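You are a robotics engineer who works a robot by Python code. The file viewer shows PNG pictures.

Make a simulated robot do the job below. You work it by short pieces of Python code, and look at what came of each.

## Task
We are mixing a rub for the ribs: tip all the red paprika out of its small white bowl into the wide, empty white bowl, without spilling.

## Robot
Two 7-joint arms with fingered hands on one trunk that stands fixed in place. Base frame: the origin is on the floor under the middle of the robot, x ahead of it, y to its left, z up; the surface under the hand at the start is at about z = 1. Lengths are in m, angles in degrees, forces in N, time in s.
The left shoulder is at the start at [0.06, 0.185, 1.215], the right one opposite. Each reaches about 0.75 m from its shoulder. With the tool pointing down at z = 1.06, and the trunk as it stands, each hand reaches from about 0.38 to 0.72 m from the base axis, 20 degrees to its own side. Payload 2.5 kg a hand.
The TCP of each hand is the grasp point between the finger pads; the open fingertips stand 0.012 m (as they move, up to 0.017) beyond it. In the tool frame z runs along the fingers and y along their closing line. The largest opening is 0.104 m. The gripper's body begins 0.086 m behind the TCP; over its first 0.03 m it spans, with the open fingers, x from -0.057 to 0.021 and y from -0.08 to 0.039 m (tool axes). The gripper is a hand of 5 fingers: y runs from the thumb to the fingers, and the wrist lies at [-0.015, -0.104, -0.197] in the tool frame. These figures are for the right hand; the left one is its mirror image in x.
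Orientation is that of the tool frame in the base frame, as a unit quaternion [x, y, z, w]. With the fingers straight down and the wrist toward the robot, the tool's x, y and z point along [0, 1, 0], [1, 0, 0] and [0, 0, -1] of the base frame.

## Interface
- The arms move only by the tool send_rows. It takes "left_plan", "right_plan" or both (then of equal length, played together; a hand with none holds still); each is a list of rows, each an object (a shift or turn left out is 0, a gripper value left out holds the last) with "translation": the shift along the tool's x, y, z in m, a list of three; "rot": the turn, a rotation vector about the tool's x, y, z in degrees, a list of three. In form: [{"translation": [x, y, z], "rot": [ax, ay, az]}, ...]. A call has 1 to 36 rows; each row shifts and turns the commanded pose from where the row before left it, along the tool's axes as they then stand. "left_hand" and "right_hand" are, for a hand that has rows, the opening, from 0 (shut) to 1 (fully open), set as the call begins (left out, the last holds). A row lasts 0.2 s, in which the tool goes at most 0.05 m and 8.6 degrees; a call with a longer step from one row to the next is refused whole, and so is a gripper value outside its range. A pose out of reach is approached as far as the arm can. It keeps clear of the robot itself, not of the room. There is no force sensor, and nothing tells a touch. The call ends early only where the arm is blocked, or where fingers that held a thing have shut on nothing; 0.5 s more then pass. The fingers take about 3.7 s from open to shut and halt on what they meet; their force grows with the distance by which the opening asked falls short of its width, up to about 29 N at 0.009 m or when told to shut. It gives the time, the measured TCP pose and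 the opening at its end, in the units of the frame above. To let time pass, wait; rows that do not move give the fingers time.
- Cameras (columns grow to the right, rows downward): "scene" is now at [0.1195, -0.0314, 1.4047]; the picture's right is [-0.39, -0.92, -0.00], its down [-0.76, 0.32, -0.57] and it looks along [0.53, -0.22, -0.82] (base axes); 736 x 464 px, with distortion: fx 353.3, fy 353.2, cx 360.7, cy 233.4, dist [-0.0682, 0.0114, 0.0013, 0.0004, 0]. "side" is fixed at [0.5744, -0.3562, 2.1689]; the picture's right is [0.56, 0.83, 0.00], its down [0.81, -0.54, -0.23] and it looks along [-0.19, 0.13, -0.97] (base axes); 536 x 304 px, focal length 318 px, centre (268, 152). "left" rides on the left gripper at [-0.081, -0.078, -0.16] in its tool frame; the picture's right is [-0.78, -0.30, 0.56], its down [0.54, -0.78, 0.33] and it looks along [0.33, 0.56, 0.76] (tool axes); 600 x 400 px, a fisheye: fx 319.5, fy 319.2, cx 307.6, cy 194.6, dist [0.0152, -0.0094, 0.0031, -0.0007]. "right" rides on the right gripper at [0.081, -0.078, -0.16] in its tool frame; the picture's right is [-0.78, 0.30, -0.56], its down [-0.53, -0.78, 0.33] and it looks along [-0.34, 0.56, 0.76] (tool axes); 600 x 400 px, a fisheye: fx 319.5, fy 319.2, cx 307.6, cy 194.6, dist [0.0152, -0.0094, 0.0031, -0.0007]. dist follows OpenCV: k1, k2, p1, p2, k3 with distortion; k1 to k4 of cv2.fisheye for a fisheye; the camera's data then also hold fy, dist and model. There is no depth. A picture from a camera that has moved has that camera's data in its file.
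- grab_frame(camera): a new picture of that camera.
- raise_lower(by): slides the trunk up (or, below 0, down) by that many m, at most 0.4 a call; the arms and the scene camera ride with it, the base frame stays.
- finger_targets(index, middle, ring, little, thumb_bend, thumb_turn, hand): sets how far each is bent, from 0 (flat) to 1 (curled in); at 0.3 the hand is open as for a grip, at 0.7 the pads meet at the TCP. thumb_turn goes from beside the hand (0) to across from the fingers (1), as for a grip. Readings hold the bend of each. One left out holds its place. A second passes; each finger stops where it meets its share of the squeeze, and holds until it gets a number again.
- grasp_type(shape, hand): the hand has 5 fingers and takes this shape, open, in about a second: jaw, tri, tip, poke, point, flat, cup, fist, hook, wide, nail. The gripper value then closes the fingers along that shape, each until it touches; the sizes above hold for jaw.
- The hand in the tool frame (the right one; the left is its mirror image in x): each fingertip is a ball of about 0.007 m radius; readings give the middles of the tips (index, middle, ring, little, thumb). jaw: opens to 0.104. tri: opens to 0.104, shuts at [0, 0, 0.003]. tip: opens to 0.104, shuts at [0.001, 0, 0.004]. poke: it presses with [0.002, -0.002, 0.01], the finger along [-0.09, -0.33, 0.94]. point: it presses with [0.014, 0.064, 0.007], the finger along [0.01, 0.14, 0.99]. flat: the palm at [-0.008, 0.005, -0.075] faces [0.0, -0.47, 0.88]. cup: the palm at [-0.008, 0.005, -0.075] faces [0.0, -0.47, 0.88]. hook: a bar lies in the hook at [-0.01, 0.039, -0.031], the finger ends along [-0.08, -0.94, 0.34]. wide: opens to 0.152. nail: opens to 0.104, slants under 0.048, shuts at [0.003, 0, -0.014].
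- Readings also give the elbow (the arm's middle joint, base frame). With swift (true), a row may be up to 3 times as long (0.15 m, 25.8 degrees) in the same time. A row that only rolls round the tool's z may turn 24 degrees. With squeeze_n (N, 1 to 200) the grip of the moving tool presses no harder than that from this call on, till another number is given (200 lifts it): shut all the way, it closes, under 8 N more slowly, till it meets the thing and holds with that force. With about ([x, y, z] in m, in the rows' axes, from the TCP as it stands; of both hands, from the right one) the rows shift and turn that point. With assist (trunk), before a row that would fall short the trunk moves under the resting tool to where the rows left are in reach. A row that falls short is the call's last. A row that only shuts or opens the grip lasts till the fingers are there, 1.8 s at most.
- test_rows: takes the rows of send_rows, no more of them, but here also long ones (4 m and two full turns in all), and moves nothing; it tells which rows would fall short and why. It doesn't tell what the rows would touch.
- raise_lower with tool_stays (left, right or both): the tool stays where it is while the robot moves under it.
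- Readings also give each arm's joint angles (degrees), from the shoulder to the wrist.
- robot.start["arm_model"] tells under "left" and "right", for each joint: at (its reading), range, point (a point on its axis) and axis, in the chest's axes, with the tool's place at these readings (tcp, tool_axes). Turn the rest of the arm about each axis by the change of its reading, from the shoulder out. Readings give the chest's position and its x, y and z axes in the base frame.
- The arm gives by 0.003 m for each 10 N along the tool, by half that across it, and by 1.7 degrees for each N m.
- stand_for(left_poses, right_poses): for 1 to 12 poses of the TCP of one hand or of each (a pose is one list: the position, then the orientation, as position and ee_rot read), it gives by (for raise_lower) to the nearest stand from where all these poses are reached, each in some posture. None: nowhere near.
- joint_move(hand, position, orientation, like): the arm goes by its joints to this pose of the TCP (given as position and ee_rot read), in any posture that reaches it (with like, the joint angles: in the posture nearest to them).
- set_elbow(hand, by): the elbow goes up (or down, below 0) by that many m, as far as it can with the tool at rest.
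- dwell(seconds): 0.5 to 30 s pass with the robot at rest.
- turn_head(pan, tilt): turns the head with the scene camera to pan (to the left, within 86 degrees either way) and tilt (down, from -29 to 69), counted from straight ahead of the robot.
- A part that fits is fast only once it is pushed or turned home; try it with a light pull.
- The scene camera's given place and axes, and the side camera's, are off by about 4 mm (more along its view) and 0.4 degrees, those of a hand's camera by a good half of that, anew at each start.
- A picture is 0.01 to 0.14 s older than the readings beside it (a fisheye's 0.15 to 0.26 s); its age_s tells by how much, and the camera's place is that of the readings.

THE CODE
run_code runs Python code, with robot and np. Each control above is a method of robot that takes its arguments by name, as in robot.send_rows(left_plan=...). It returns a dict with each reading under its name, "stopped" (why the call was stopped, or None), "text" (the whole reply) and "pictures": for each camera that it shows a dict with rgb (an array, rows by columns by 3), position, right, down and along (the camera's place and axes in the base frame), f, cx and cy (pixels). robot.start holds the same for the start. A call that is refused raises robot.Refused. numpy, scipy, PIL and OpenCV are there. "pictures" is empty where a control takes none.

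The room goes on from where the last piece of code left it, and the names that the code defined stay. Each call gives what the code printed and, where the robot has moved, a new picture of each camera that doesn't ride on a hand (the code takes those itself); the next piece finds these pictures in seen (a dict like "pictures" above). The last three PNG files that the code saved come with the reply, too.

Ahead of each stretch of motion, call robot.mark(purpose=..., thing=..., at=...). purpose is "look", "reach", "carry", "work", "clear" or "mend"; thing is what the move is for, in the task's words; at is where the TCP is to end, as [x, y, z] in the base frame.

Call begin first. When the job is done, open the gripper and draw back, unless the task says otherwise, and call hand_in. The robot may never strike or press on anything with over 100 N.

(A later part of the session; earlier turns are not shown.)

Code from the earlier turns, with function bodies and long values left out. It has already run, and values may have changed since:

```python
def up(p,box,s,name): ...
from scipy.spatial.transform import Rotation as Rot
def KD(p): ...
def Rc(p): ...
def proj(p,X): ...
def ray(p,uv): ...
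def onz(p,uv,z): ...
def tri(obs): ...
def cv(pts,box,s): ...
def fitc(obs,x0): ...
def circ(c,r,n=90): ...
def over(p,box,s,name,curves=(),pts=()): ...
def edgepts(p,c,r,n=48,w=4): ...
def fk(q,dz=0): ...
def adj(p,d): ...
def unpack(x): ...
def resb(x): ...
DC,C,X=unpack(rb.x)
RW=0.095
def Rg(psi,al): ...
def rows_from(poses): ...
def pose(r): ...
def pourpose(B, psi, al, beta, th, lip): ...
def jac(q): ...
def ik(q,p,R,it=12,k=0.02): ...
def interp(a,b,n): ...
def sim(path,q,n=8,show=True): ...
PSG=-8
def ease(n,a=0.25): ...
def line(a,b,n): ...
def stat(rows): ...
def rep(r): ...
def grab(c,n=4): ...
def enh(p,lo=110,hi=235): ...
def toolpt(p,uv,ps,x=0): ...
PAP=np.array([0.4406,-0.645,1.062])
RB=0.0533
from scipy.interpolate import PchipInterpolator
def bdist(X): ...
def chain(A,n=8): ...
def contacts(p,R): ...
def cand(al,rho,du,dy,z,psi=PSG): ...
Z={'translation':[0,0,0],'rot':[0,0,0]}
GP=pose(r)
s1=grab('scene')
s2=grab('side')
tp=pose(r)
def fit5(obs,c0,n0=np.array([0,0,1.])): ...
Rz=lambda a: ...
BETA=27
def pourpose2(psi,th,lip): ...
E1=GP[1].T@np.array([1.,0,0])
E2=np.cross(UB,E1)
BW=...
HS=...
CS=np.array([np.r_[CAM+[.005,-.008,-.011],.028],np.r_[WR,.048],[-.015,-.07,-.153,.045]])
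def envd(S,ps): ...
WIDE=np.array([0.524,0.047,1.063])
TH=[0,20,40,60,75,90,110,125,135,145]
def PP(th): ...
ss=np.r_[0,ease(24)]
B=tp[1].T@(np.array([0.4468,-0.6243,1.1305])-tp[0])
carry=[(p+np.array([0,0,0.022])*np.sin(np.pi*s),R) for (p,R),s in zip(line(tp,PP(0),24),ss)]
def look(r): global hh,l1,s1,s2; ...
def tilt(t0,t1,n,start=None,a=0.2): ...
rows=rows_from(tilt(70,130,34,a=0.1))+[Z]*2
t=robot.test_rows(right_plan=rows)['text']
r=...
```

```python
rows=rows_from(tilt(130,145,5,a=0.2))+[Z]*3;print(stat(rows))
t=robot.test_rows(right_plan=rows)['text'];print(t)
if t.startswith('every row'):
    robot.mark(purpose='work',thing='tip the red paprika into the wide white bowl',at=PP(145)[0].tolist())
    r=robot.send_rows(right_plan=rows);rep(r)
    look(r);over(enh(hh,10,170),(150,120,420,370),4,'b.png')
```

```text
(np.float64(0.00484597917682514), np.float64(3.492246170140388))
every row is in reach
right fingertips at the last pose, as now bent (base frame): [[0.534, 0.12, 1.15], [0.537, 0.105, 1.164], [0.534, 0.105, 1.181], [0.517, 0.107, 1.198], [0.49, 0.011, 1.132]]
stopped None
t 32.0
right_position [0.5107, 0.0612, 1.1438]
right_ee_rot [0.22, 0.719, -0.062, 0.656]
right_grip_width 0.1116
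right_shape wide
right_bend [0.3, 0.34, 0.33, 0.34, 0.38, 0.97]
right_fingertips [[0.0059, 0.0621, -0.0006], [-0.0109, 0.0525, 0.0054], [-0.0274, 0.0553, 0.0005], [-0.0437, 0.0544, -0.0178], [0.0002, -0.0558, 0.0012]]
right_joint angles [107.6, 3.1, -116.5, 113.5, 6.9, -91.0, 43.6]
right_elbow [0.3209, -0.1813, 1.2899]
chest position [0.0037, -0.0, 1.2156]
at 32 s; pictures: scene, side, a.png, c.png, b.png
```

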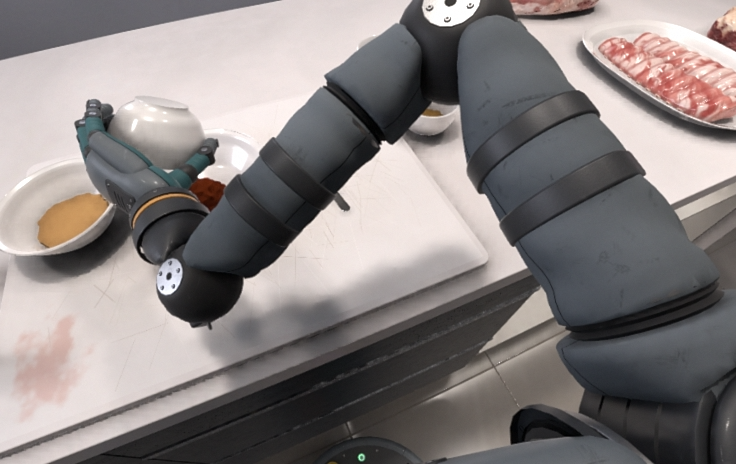

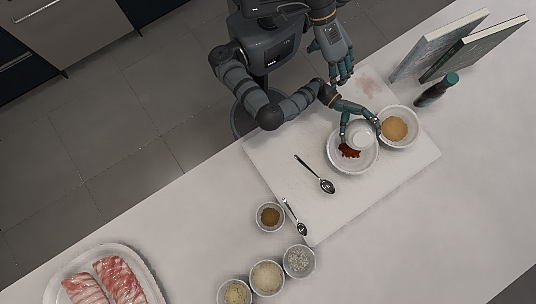

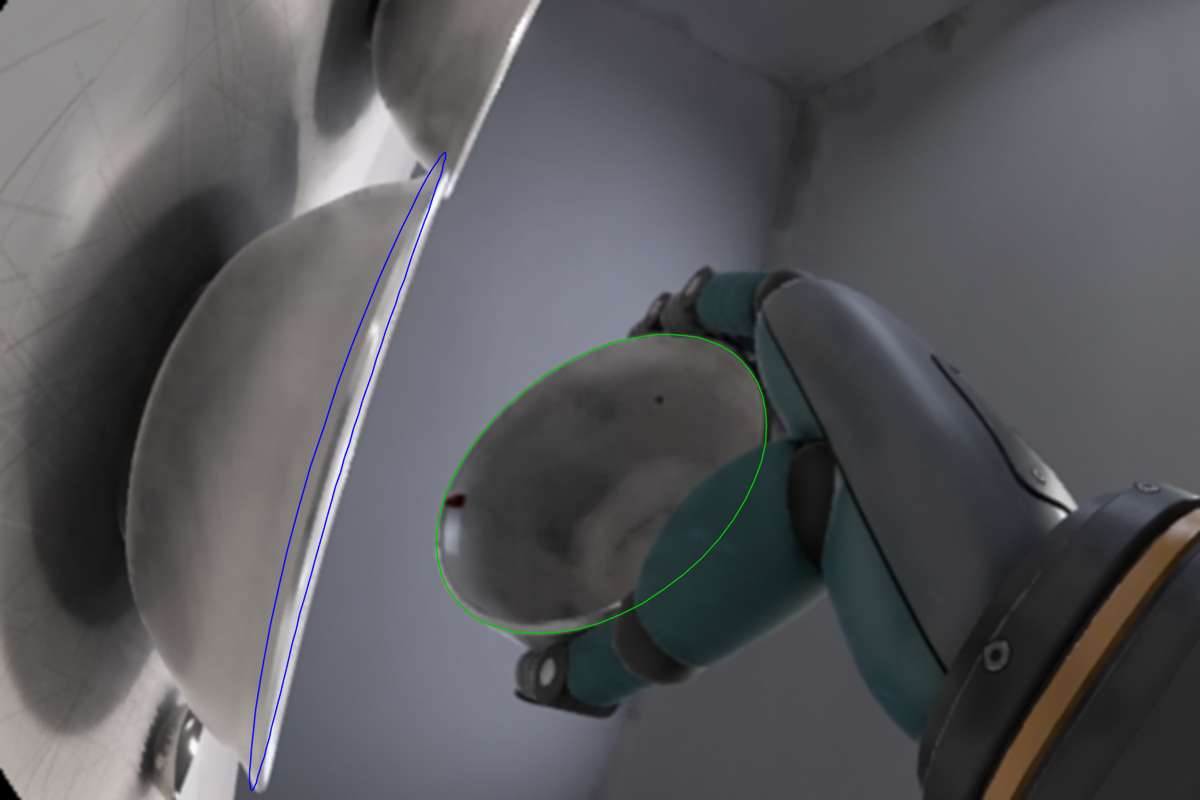

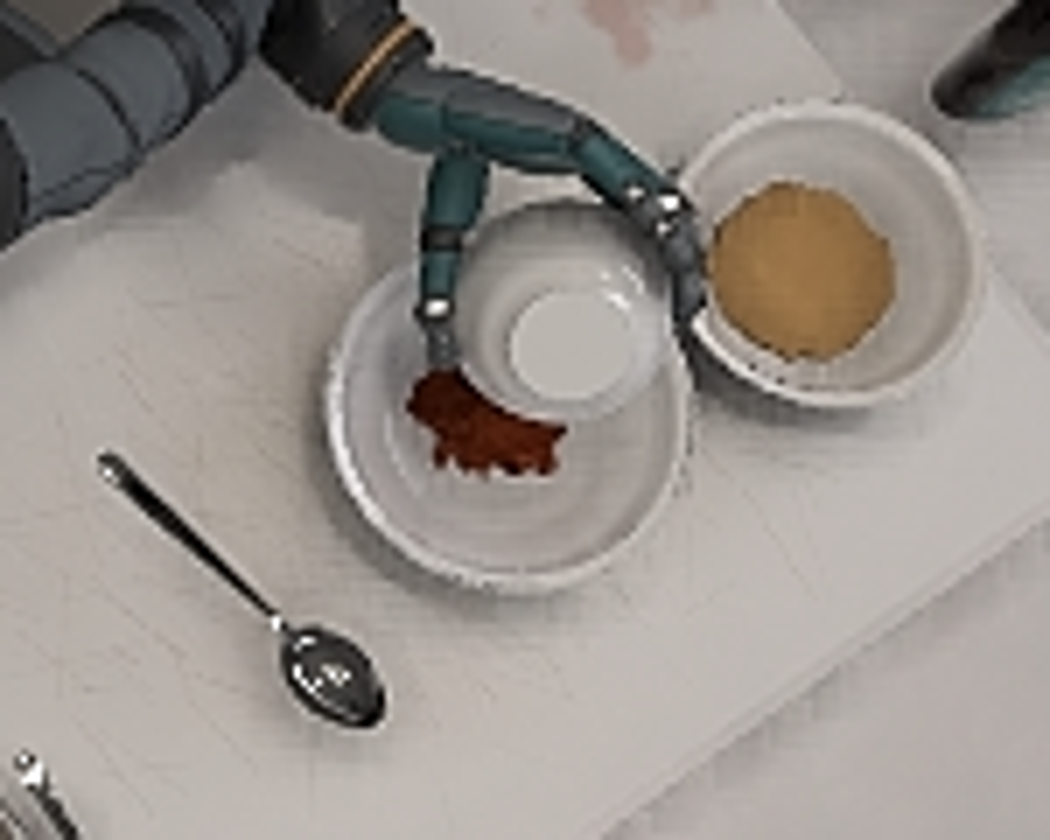

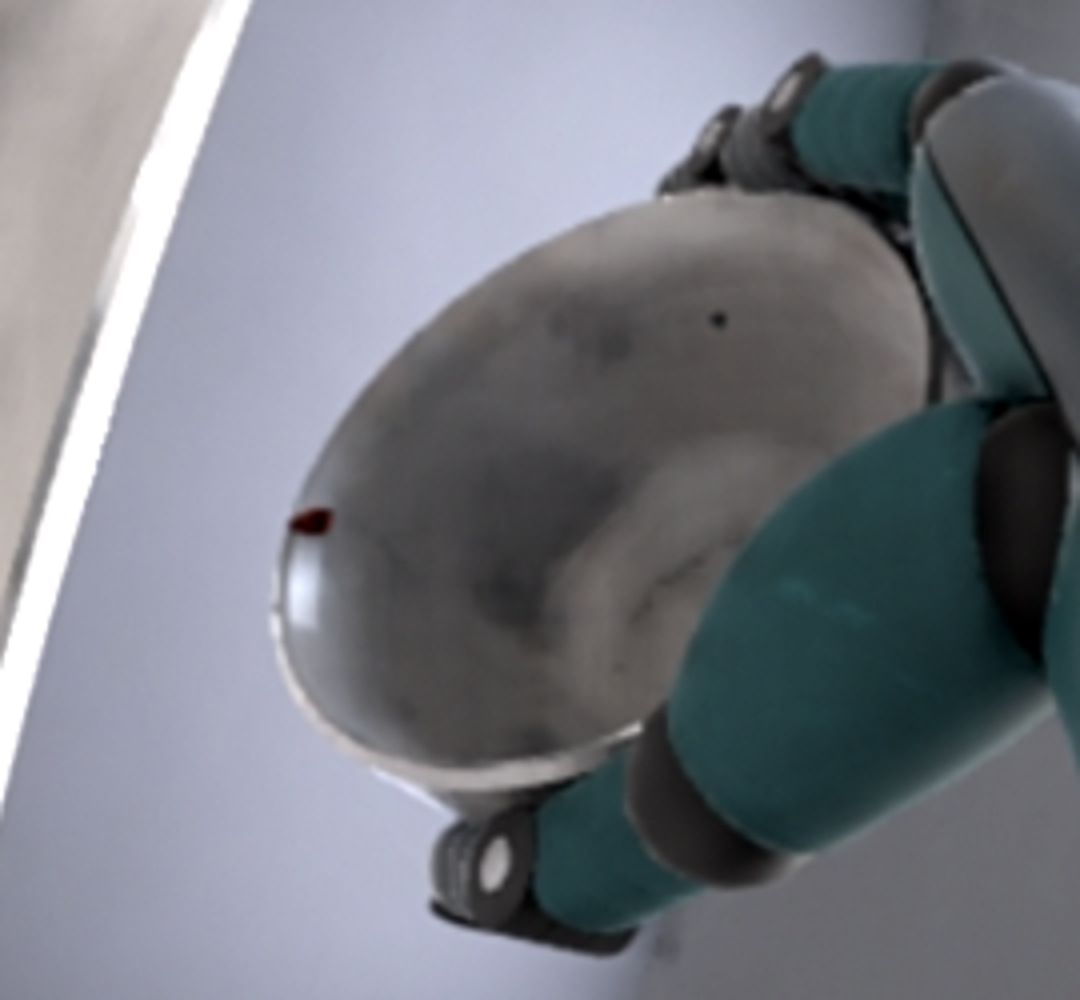

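```python
TH=[0,20,40,60,75,90,110,125,135,145,155,165,175]
hz=PchipInterpolator(TH,[.085,.065,.045,.026,.015,.007,.005,.012,.020,.034,.060,.086,.11])
bk=PchipInterpolator(TH,[.022,.022,.022,.022,.022,.020,.016,.012,.010,.008,.012,.012,.012])
for th in TH[-4:]: ps=PP(th);print(th,np.round(ps[0],3),'bowl %.3f hand %.3f cam %.3f'%(envd(BW,ps),envd(HS,ps),envd(CS,ps)))
e=PP(155);a=np.radians(70+32*155/135+BETA);nv=0.93*np.array([np.cos(a),np.sin(a),0])+[0,0,.37]
e2=(e[0]+nv*0.024,e[1])
pp=tilt(145,155,4)+[e2,e,e2,e,e]
rows=rows_from(pp);print(stat(rows))
sim([PP(145),e,e2],np.array(r['right_joint angles']),n=2)
t=robot.test_rows(right_plan=rows)['text'];print(t)
if t.startswith('every row') and envd(CS,e)>0.02:
    robot.mark(purpose='work',thing='shake the last red paprika into the wide white bowl',at=e[0].tolist())
    r=robot.send_rows(right_plan=rows);rep(r)
    look(r);over(enh(hh,10,170),(150,120,420,370),4,'b.png')
```

```text
145 [0.509 0.064 1.141] bowl 0.065 hand 0.063 cam 0.026
155 [0.506 0.066 1.161] bowl 0.084 hand 0.074 cam 0.024
165 [0.501 0.069 1.18 ] bowl 0.104 hand 0.084 cam 0.024
175 [0.497 0.071 1.196] bowl 0.120 hand 0.089 cam 0.025
(np.float64(0.024021590288738164), np.float64(2.805681827288593))
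[ 107.    3. -117.  114.    1.  -91.   35.] err 0.000 elb [ 0.32 -0.18  1.29] wr [0.28 0.04 1.16] cam [0.335 0.055 1.067]
[ 104.    1. -112.  114.    1.  -94.   29.] err 0.000 elb [ 0.32 -0.17  1.28] wr [0.27 0.05 1.17] cam [0.32  0.072 1.076]
every row is in reach
right fingertips at the last pose, as now bent (base frame): [[0.528, 0.123, 1.165], [0.53, 0.11, 1.181], [0.525, 0.112, 1.197], [0.506, 0.116, 1.212], [0.49, 0.011, 1.157]]
stopped None
t 34.3
right_position [0.5075, 0.0643, 1.1632]
right_ee_rot [0.166, 0.678, -0.082, 0.711]
right_grip_width 0.1115
right_shape wide
right_bend [0.3, 0.34, 0.33, 0.34, 0.38, 0.97]
right_fingertips [[0.0059, 0.0621, -0.0006], [-0.0109, 0.0525, 0.0054], [-0.0274, 0.0553, 0.0005], [-0.0437, 0.0544, -0.0178], [0.0002, -0.0558, 0.0012]]
right_joint angles [104.6, 5.3, -114.8, 115.1, -1.4, -91.7, 31.9]
right_elbow [0.3221, -0.1949, 1.2754]
chest position [0.0037, -0.0, 1.2164]
at 34 s; pictures: scene, side, a.png, c.png, b.png
```

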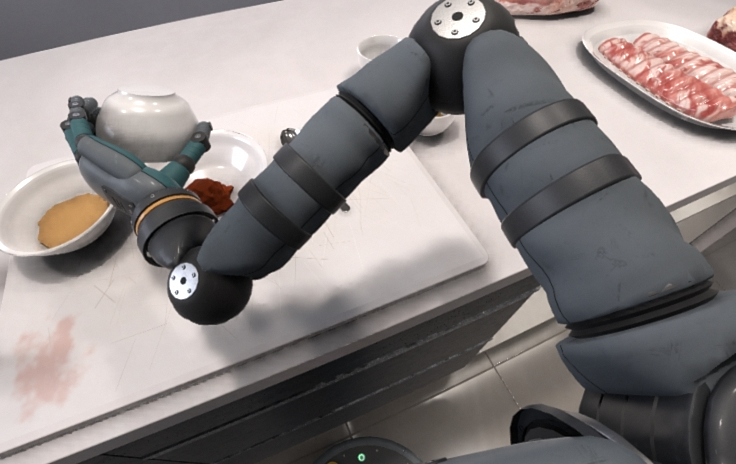

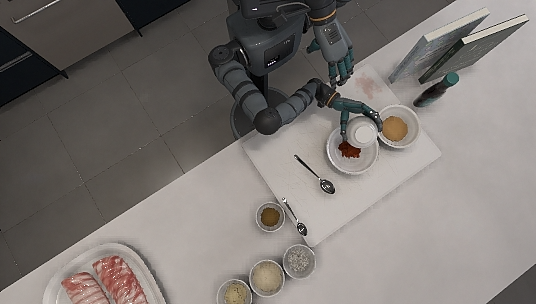

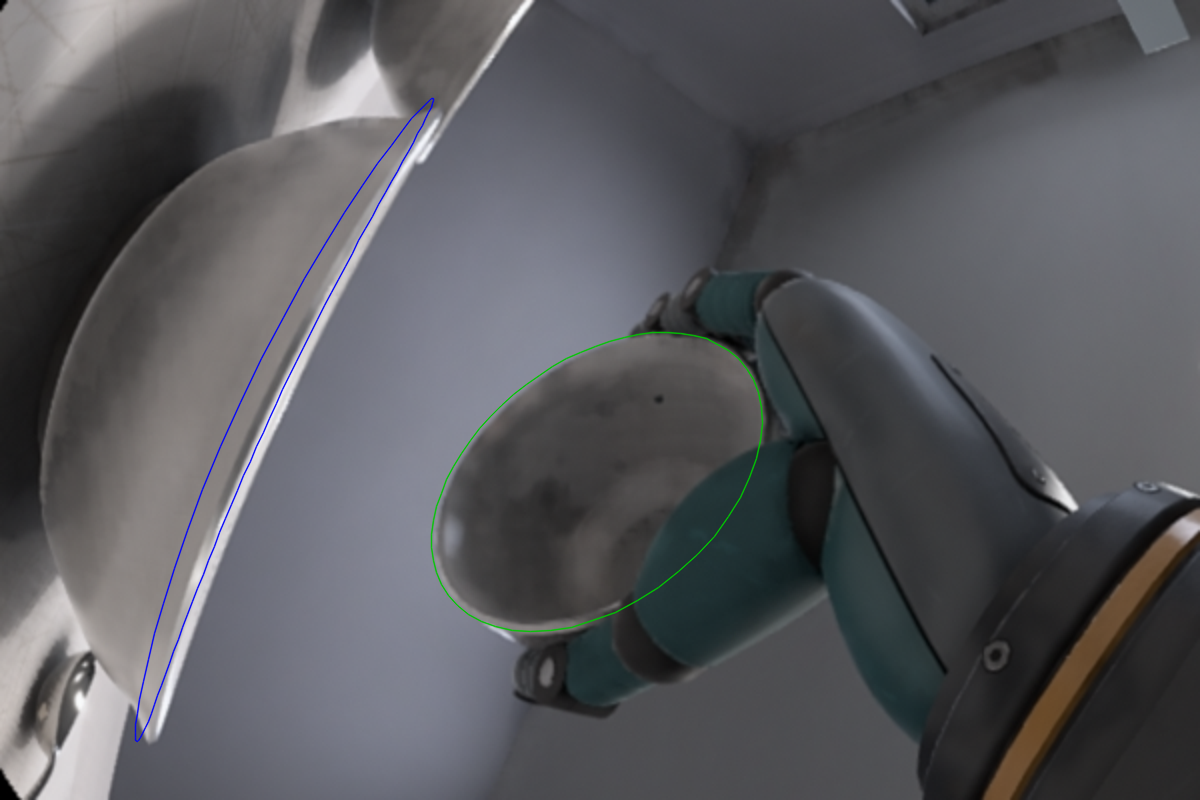

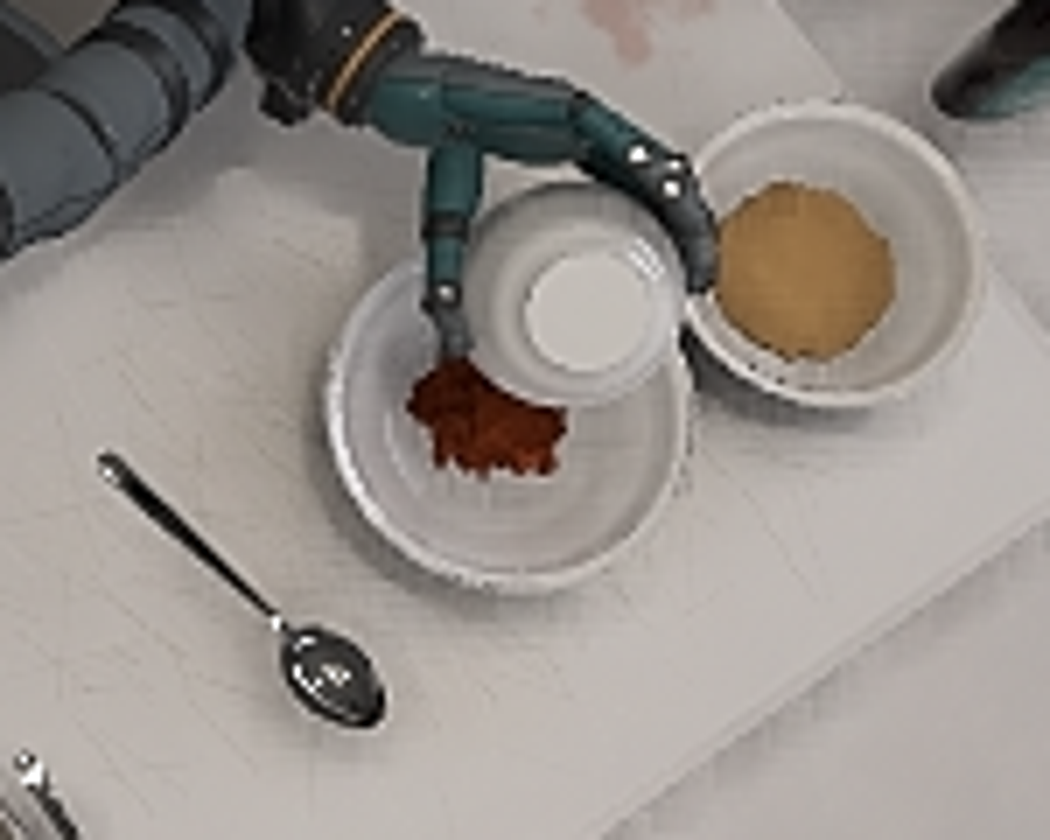

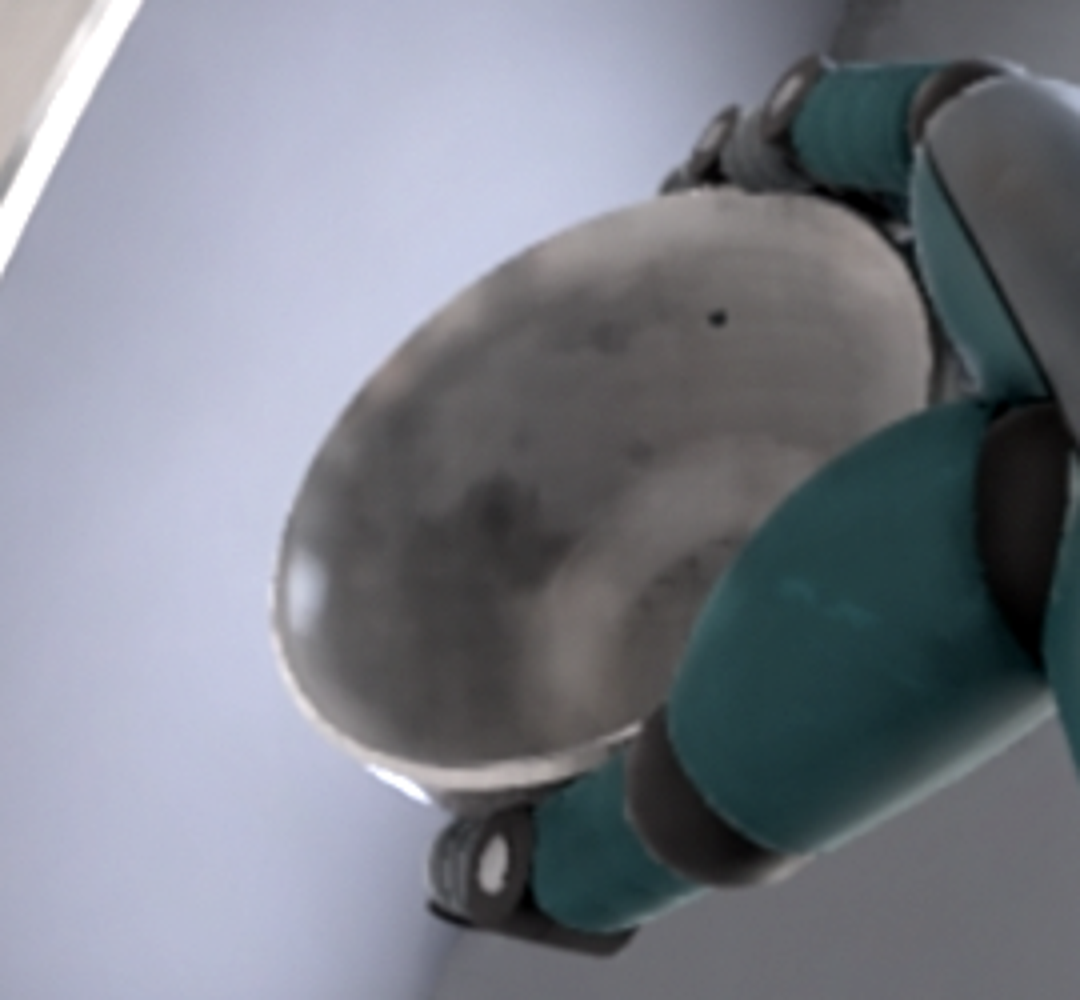

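```python
PL=(np.array([0.4435,-0.644,GP[0][2]]),GP[1])
N=36
sth=np.r_[0,ease(25,0.15),np.ones(N-25)]
u=np.arange(N+1)/N
sxy=PchipInterpolator([0,.05,.3,.55,.8,.95,1],[0,.004,.11,.40,.85,.993,1])(u)
sps=PchipInterpolator([0,.05,.3,.55,.8,.95,1],[0,.008,.16,.42,.85,.993,1])(u)
zz=PchipInterpolator([0,.3,.6,.75,.9,1],[e[0][2],1.155,1.148,1.135,1.085,PL[0][2]+.025])(u)
psi0=70+32*155/135
back=[]
for i in range(N+1):
    R=pourpose2(psi0+(PSG-psi0)*sps[i],155*(1-sth[i]),np.zeros(3))[1]
    p=e[0]+(PL[0]-e[0])*sxy[i];p[2]=zz[i];back.append((p,R))
rows=rows_from(back);print(stat(rows))
cl=np.array([[envd(S,ps) for S in (BW,HS,CS)] for ps in back]);print(np.round(cl.T,3))
sim(back[::4]+[PL],np.array(r['right_joint angles']),n=3)
t=robot.test_rows(right_plan=rows)['text'];print(t)
print(robot.test_rows(right_plan=rows_from(back[::2]+[PL]))['text'])
if t.startswith('every row') and cl[:30].min()>0.02 and stat(rows)[1]<8.6 and stat(rows)[0]<.05:
    robot.mark(purpose='carry',thing='empty small white bowl',at=PL[0].tolist())
    r=robot.send_rows(right_plan=rows);rep(r);print(back[-1][0],Rot.from_matrix(PL[1]).as_quat())
    look(r);over(s2,(110,100,430,290),4,'c.png')
```

```text
(np.float64(0.04033510852285108), np.float64(8.796555679792503))
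[[0.084 0.083 0.08  0.077 0.072 0.068 0.063 0.058 0.054 0.051 0.049 0.046 0.044 0.043 0.046 0.053 0.065 0.081 0.093 0.086 0.069 0.055 0.046 0.042 0.047 0.06
  0.081 0.079 0.073 0.064 0.053 0.041 0.032 0.025 0.019 0.014 0.01 ]
 [0.074 0.075 0.078 0.079 0.074 0.07  0.066 0.062 0.059 0.057 0.056 0.056 0.058 0.063 0.071 0.082 0.096 0.109 0.109 0.091 0.077 0.069 0.063 0.062 0.078 0.093
  0.09  0.087 0.081 0.071 0.06  0.049 0.04  0.033 0.027 0.022 0.018]
 [0.024 0.026 0.035 0.048 0.064 0.081 0.099 0.117 0.135 0.151 0.157 0.163 0.17  0.177 0.186 0.197 0.201 0.197 0.191 0.184 0.176 0.166 0.155 0.144 0.135 0.13
  0.127 0.124 0.118 0.108 0.097 0.086 0.077 0.07  0.064 0.059 0.055]]
[  98.   10. -101.  116.    6.  -91.   33.] err 0.000 elb [ 0.33 -0.21  1.25] wr [0.28 0.03 1.2 ] cam [0.318 0.072 1.105]
[ 92.  18. -84. 118.  19. -93.  42.] err 0.000 elb [ 0.32 -0.25  1.23] wr [0.29 0.   1.25] cam [0.315 0.073 1.172]
[ 85.  30. -70. 122.  31. -92.  56.] err 0.000 elb [ 0.3 -0.3  1.2] wr [ 0.31 -0.06  1.28] cam [0.331 0.033 1.235]
[ 74.  52. -55. 129.  42. -82.  73.] err 0.000 elb [ 0.24 -0.39  1.18] wr [ 0.31 -0.17  1.28] cam [ 0.35  -0.069  1.28 ]
[ 53.  84. -42. 132.  48. -52.  97.] err 0.000 elb [ 0.1  -0.45  1.2 ] wr [ 0.29 -0.28  1.25] cam [ 0.351 -0.21   1.295]
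[ 58. 108. -67. 126.  17. -25. 152.] err 0.000 elb [ 0.01 -0.45  1.26] wr [ 0.25 -0.38  1.21] cam [ 0.325 -0.361  1.278]
[ 70. 109. -82. 114.  12. -32. 159.] err 0.000 elb [-0.01 -0.45  1.24] wr [ 0.24 -0.45  1.19] cam [ 0.325 -0.454  1.261]
[ 77. 103. -94.  99.   4. -38. 169.] err 0.000 elb [ 0.02 -0.45  1.22] wr [ 0.26 -0.49  1.15] cam [ 0.337 -0.518  1.22 ]
[  84.   99. -104.   92.    1.  -39.  172.] err 0.007 elb [ 0.04 -0.45  1.21] wr [ 0.27 -0.51  1.13] cam [ 0.344 -0.54   1.199]
[ 107.   99. -129.   90.   -4.  -39.  172.] err 0.017 elb [ 0.04 -0.45  1.2 ] wr [ 0.27 -0.51  1.1 ] cam [ 0.344 -0.54   1.174]
every row is in reach
right fingertips at the last pose, as now bent (base frame): [[0.436, -0.706, 1.077], [0.436, -0.699, 1.058], [0.424, -0.7, 1.046], [0.402, -0.696, 1.039], [0.452, -0.59, 1.062]]
every row is in reach
right fingertips at the last pose, as now bent (base frame): [[0.436, -0.706, 1.052], [0.435, -0.699, 1.033], [0.424, -0.7, 1.021], [0.401, -0.696, 1.014], [0.452, -0.59, 1.037]]
at 34 s; pictures: scene, side
```

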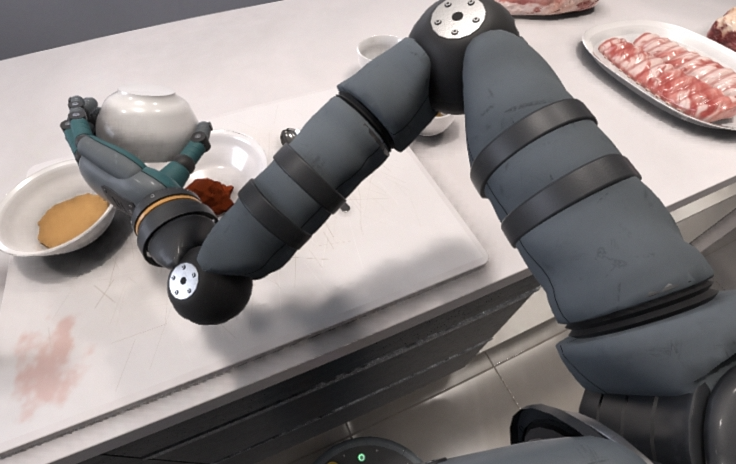

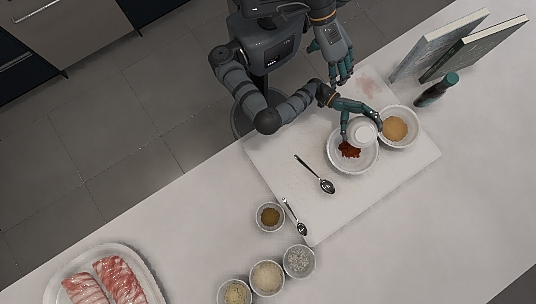

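```python
PSE=-3
PL=(np.array([0.4435,-0.644,GP[0][2]]),Rz(PSE-PSG)@GP[1])
sth=np.r_[0,ease(28,0.15),np.ones(N-28)]
back=[]
for i in range(N+1):
    R=pourpose2(psi0+(PSE-psi0)*sps[i],155*(1-sth[i]),np.zeros(3))[1]
    p=e[0]+(PL[0]-e[0])*sxy[i];p[2]=zz[i];back.append((p,R))
rows=rows_from(back);print(stat(rows))
cl=np.array([[envd(S,ps) for S in (BW,HS,CS)] for ps in back]);print(cl[:30].min(0))
t=robot.test_rows(right_plan=rows)['text'];print(t)
if t.startswith('every row') and cl[:30].min()>0.02 and stat(rows)[1]<8.6 and stat(rows)[0]<.05:
    robot.mark(purpose='carry',thing='empty small white bowl',at=PL[0].tolist())
    r=robot.send_rows(right_plan=rows);rep(r);print(back[-1][0],Rot.from_matrix(PL[1]).as_quat())
    look(r);over(s2,(110,100,430,290),4,'c.png')
```

```text
(np.float64(0.04033510852285108), np.float64(8.569884446336134))
[0.0422 0.0574 0.0239]
every row is in reach
right fingertips at the last pose, as now bent (base frame): [[0.441, -0.707, 1.077], [0.44, -0.699, 1.059], [0.429, -0.702, 1.046], [0.406, -0.7, 1.039], [0.447, -0.59, 1.062]]
stopped None
t 41.9
right_position [0.4443, -0.6476, 1.0667]
right_ee_rot [0.839, -0.002, 0.543, 0.046]
right_grip_width 0.1119
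right_shape wide
right_bend [0.31, 0.34, 0.33, 0.34, 0.38, 0.98]
right_fingertips [[0.005, 0.0618, -0.0005], [-0.0121, 0.053, 0.0049], [-0.0274, 0.0553, 0.0005], [-0.0437, 0.0544, -0.0178], [0.0002, -0.0558, 0.0012]]
right_joint angles [92.3, 100.7, -110.4, 88.3, 1.1, -29.9, 169.9]
right_elbow [0.0279, -0.4529, 1.2081]
chest position [0.0032, -0.0032, 1.2151]
[ 0.4435 -0.644   1.0663] [ 0.838  -0.0005  0.5437  0.0473]
at 42 s; pictures: scene, side, a.png, b.png, c.png
```

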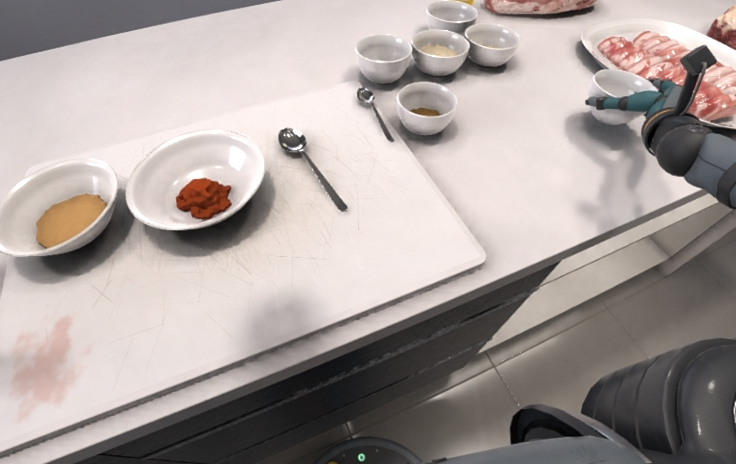

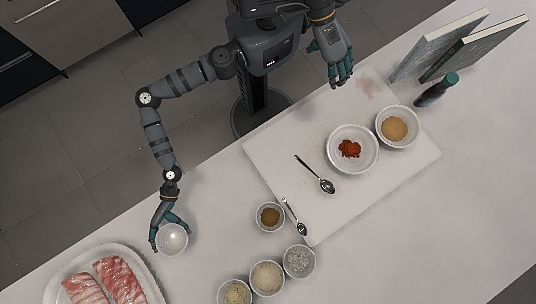

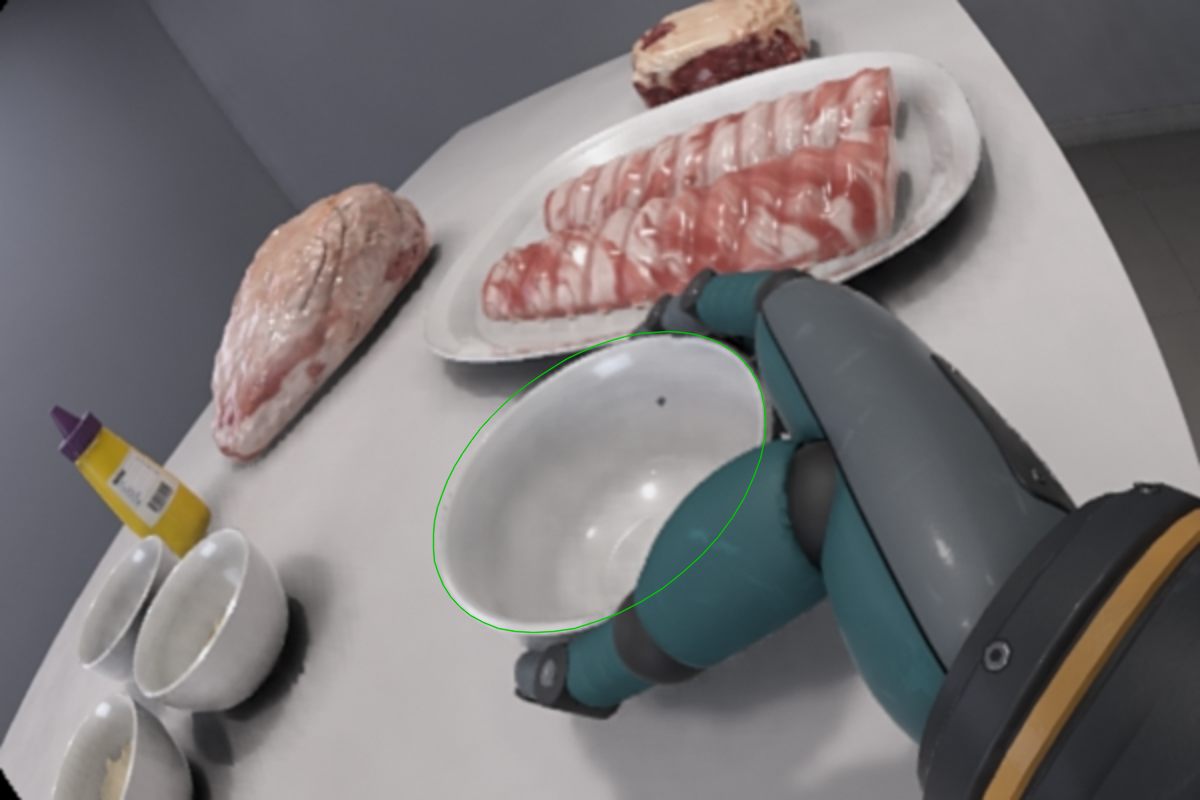

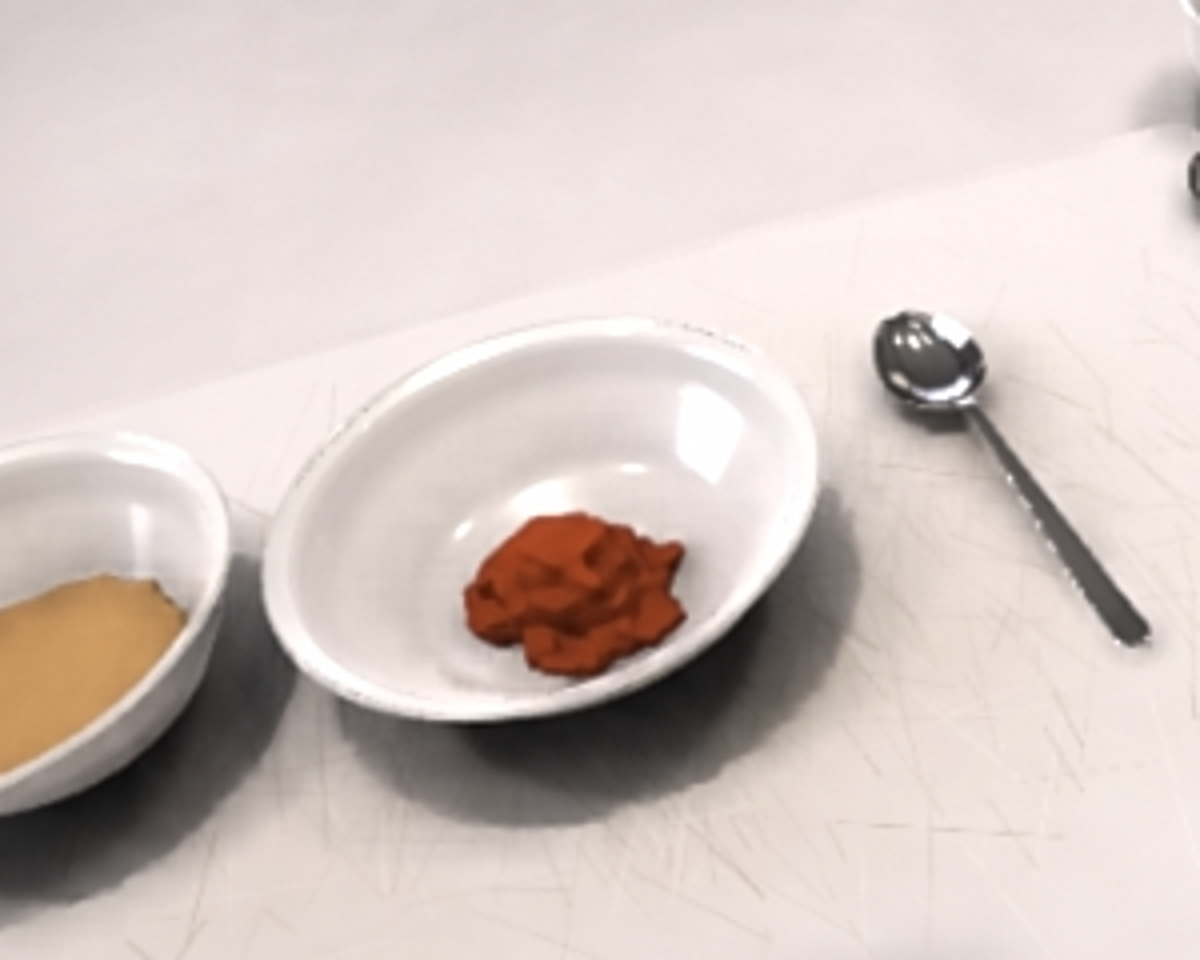

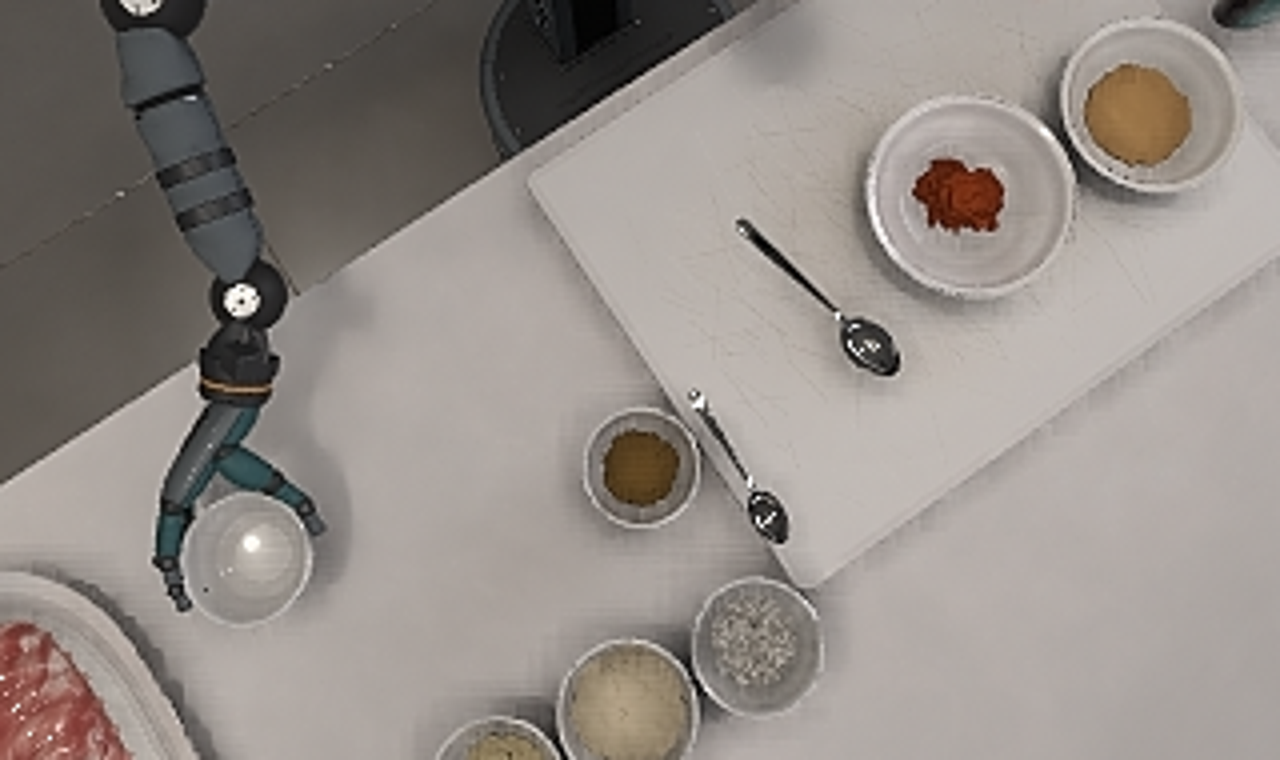

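```python
st=pose(r);dn=(np.array([st[0][0],st[0][1]+0.002,1.0417]),st[1])
rows=rows_from(line(st,dn,6));t=robot.test_rows(right_plan=rows)['text'];print(t)
if t.startswith('every row'):
    r=robot.send_rows(right_plan=rows);rep(r)
    if r['right_position'][2]<1.0445:
        OUT=(dn[0]+np.array([-0.11,0.02,0.14]),dn[1])
        robot.mark(purpose='clear',thing='empty small white bowl',at=OUT[0].tolist())
        r=robot.send_rows(right_plan=[Z],right_hand=1.0);rep(r)
    hh=grab('right');over(adj(hh,DC['right']),(100,80,500,400),3,'a.png',[circ(PAP,RB)])
    s2=grab('side');over(adj(s2,DC['side']),(110,170,230,280),8,'c.png',[circ(PAP,RB)])
```

```text
every row is in reach
right fingertips at the last pose, as now bent (base frame): [[0.441, -0.705, 1.052], [0.44, -0.697, 1.033], [0.429, -0.7, 1.021], [0.406, -0.698, 1.014], [0.447, -0.588, 1.037]]
stopped None
t 43.5
right_position [0.4434, -0.645, 1.0421]
right_ee_rot [0.838, -0.003, 0.543, 0.047]
right_grip_width 0.1119
right_shape wide
right_bend [0.31, 0.34, 0.33, 0.34, 0.38, 0.98]
right_fingertips [[0.005, 0.0618, -0.0005], [-0.0113, 0.0537, 0.0054], [-0.0274, 0.0553, 0.0005], [-0.0437, 0.0544, -0.0178], [0.0002, -0.0558, 0.0012]]
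right_joint angles [112.0, 101.1, -131.1, 86.8, -5.1, -30.2, 173.1]
right_elbow [0.0288, -0.4527, 1.1842]
chest position [0.0026, -0.0026, 1.216]
stopped None
t 45.7
right_position [0.4431, -0.6438, 1.0409]
right_ee_rot [0.839, -0.002, 0.542, 0.046]
right_grip_width 0.1506
right_shape wide
right_bend [0.14, 0.16, 0.13, 0.0, 0.0, 1.0]
right_fingertips [[0.0058, 0.0834, -0.0133], [-0.0108, 0.0834, -0.0133], [-0.0276, 0.0828, -0.0171], [-0.0456, 0.077, -0.0367], [0.0001, -0.083, -0.0152]]
right_joint angles [111.7, 101.1, -130.8, 87.2, -4.6, -30.5, 172.6]
right_elbow [0.0288, -0.4527, 1.1842]
chest position [0.003, -0.0029, 1.2159]
at 46 s; pictures: scene, side, a.png, c.png
```

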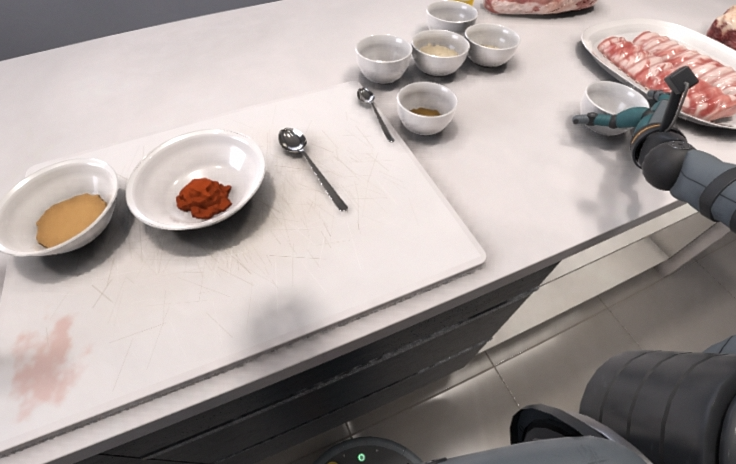

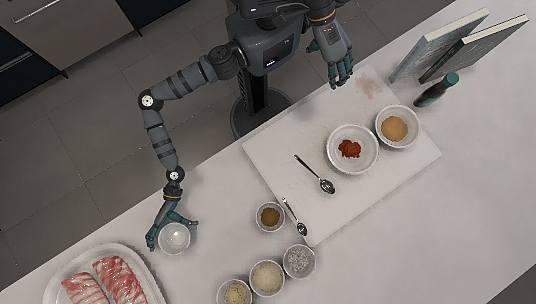

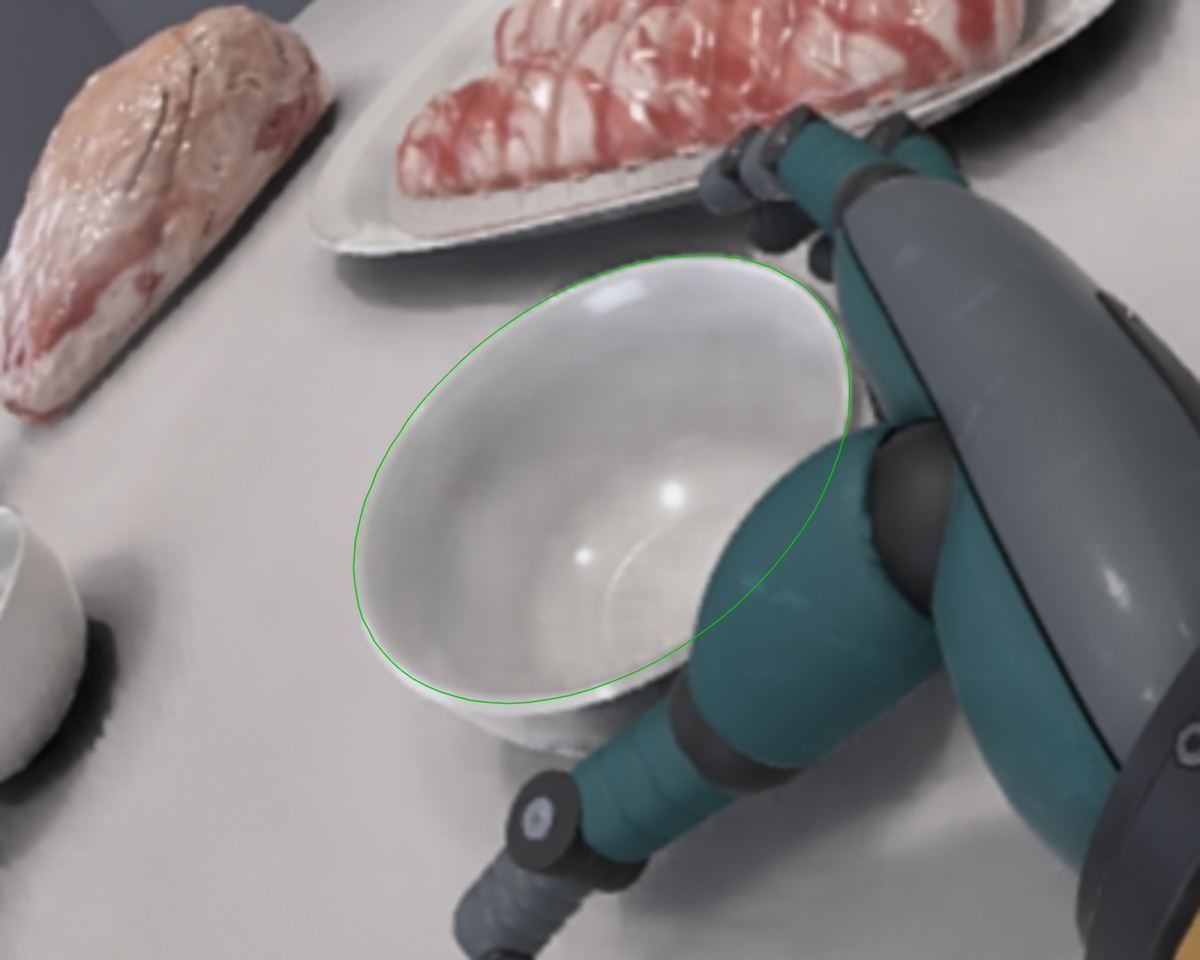

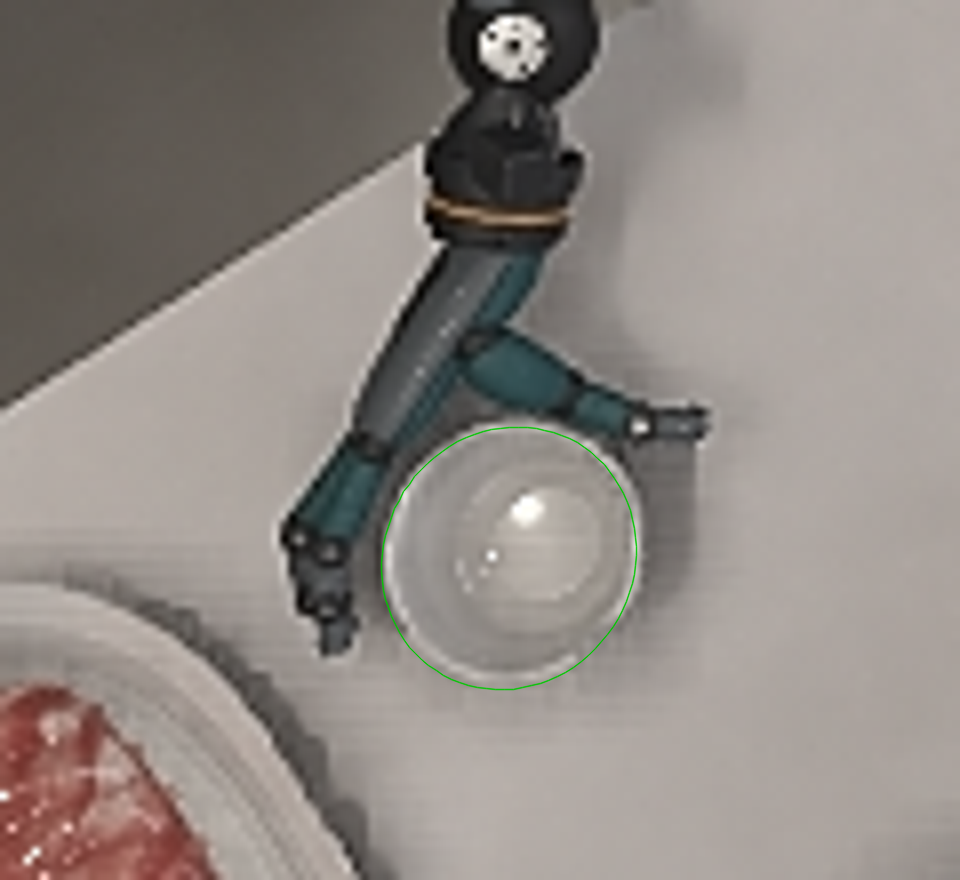

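```python
st=pose(r);c1=st[0]-st[1][:,2]*0.09
pp=[st]+[((1-s)**2*st[0]+2*s*(1-s)*c1+s*s*OUT[0],st[1]) for s in ease(10)]
rows=rows_from(pp);t=robot.test_rows(right_plan=rows)['text'];print(t,stat(rows))
if t.startswith('every row'):
    r=robot.send_rows(right_plan=rows);rep(r)
    over(grab('right'),(0,0,600,400),2,'a.png');over(grab('left'),(0,0,600,400),2,'b.png');over(grab('side'),(0,0,536,304),3,'c.png')
```

```text
every row is in reach
right fingertips at the last pose, as now bent (base frame): [[0.319, -0.706, 1.2], [0.313, -0.707, 1.184], [0.303, -0.708, 1.17], [0.279, -0.701, 1.162], [0.325, -0.541, 1.182]] (np.float64(0.0240167699464967), np.float64(0.0))
stopped None
t 48.3
right_position [0.3345, -0.624, 1.1833]
right_ee_rot [0.839, -0.002, 0.542, 0.046]
right_grip_width 0.1506
right_shape wide
right_bend [0.14, 0.16, 0.13, 0.0, 0.0, 1.0]
right_fingertips [[0.0058, 0.0834, -0.0133], [-0.0108, 0.0834, -0.0133], [-0.0276, 0.0828, -0.0171], [-0.0456, 0.077, -0.0367], [0.0001, -0.083, -0.0152]]
right_joint angles [83.2, 127.3, -81.6, 110.7, 38.9, -32.3, 131.0]
right_elbow [-0.0854, -0.4119, 1.2358]
chest position [0.0013, -0.0035, 1.2163]
at 48 s; pictures: scene, side, a.png, b.png, c.png
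```

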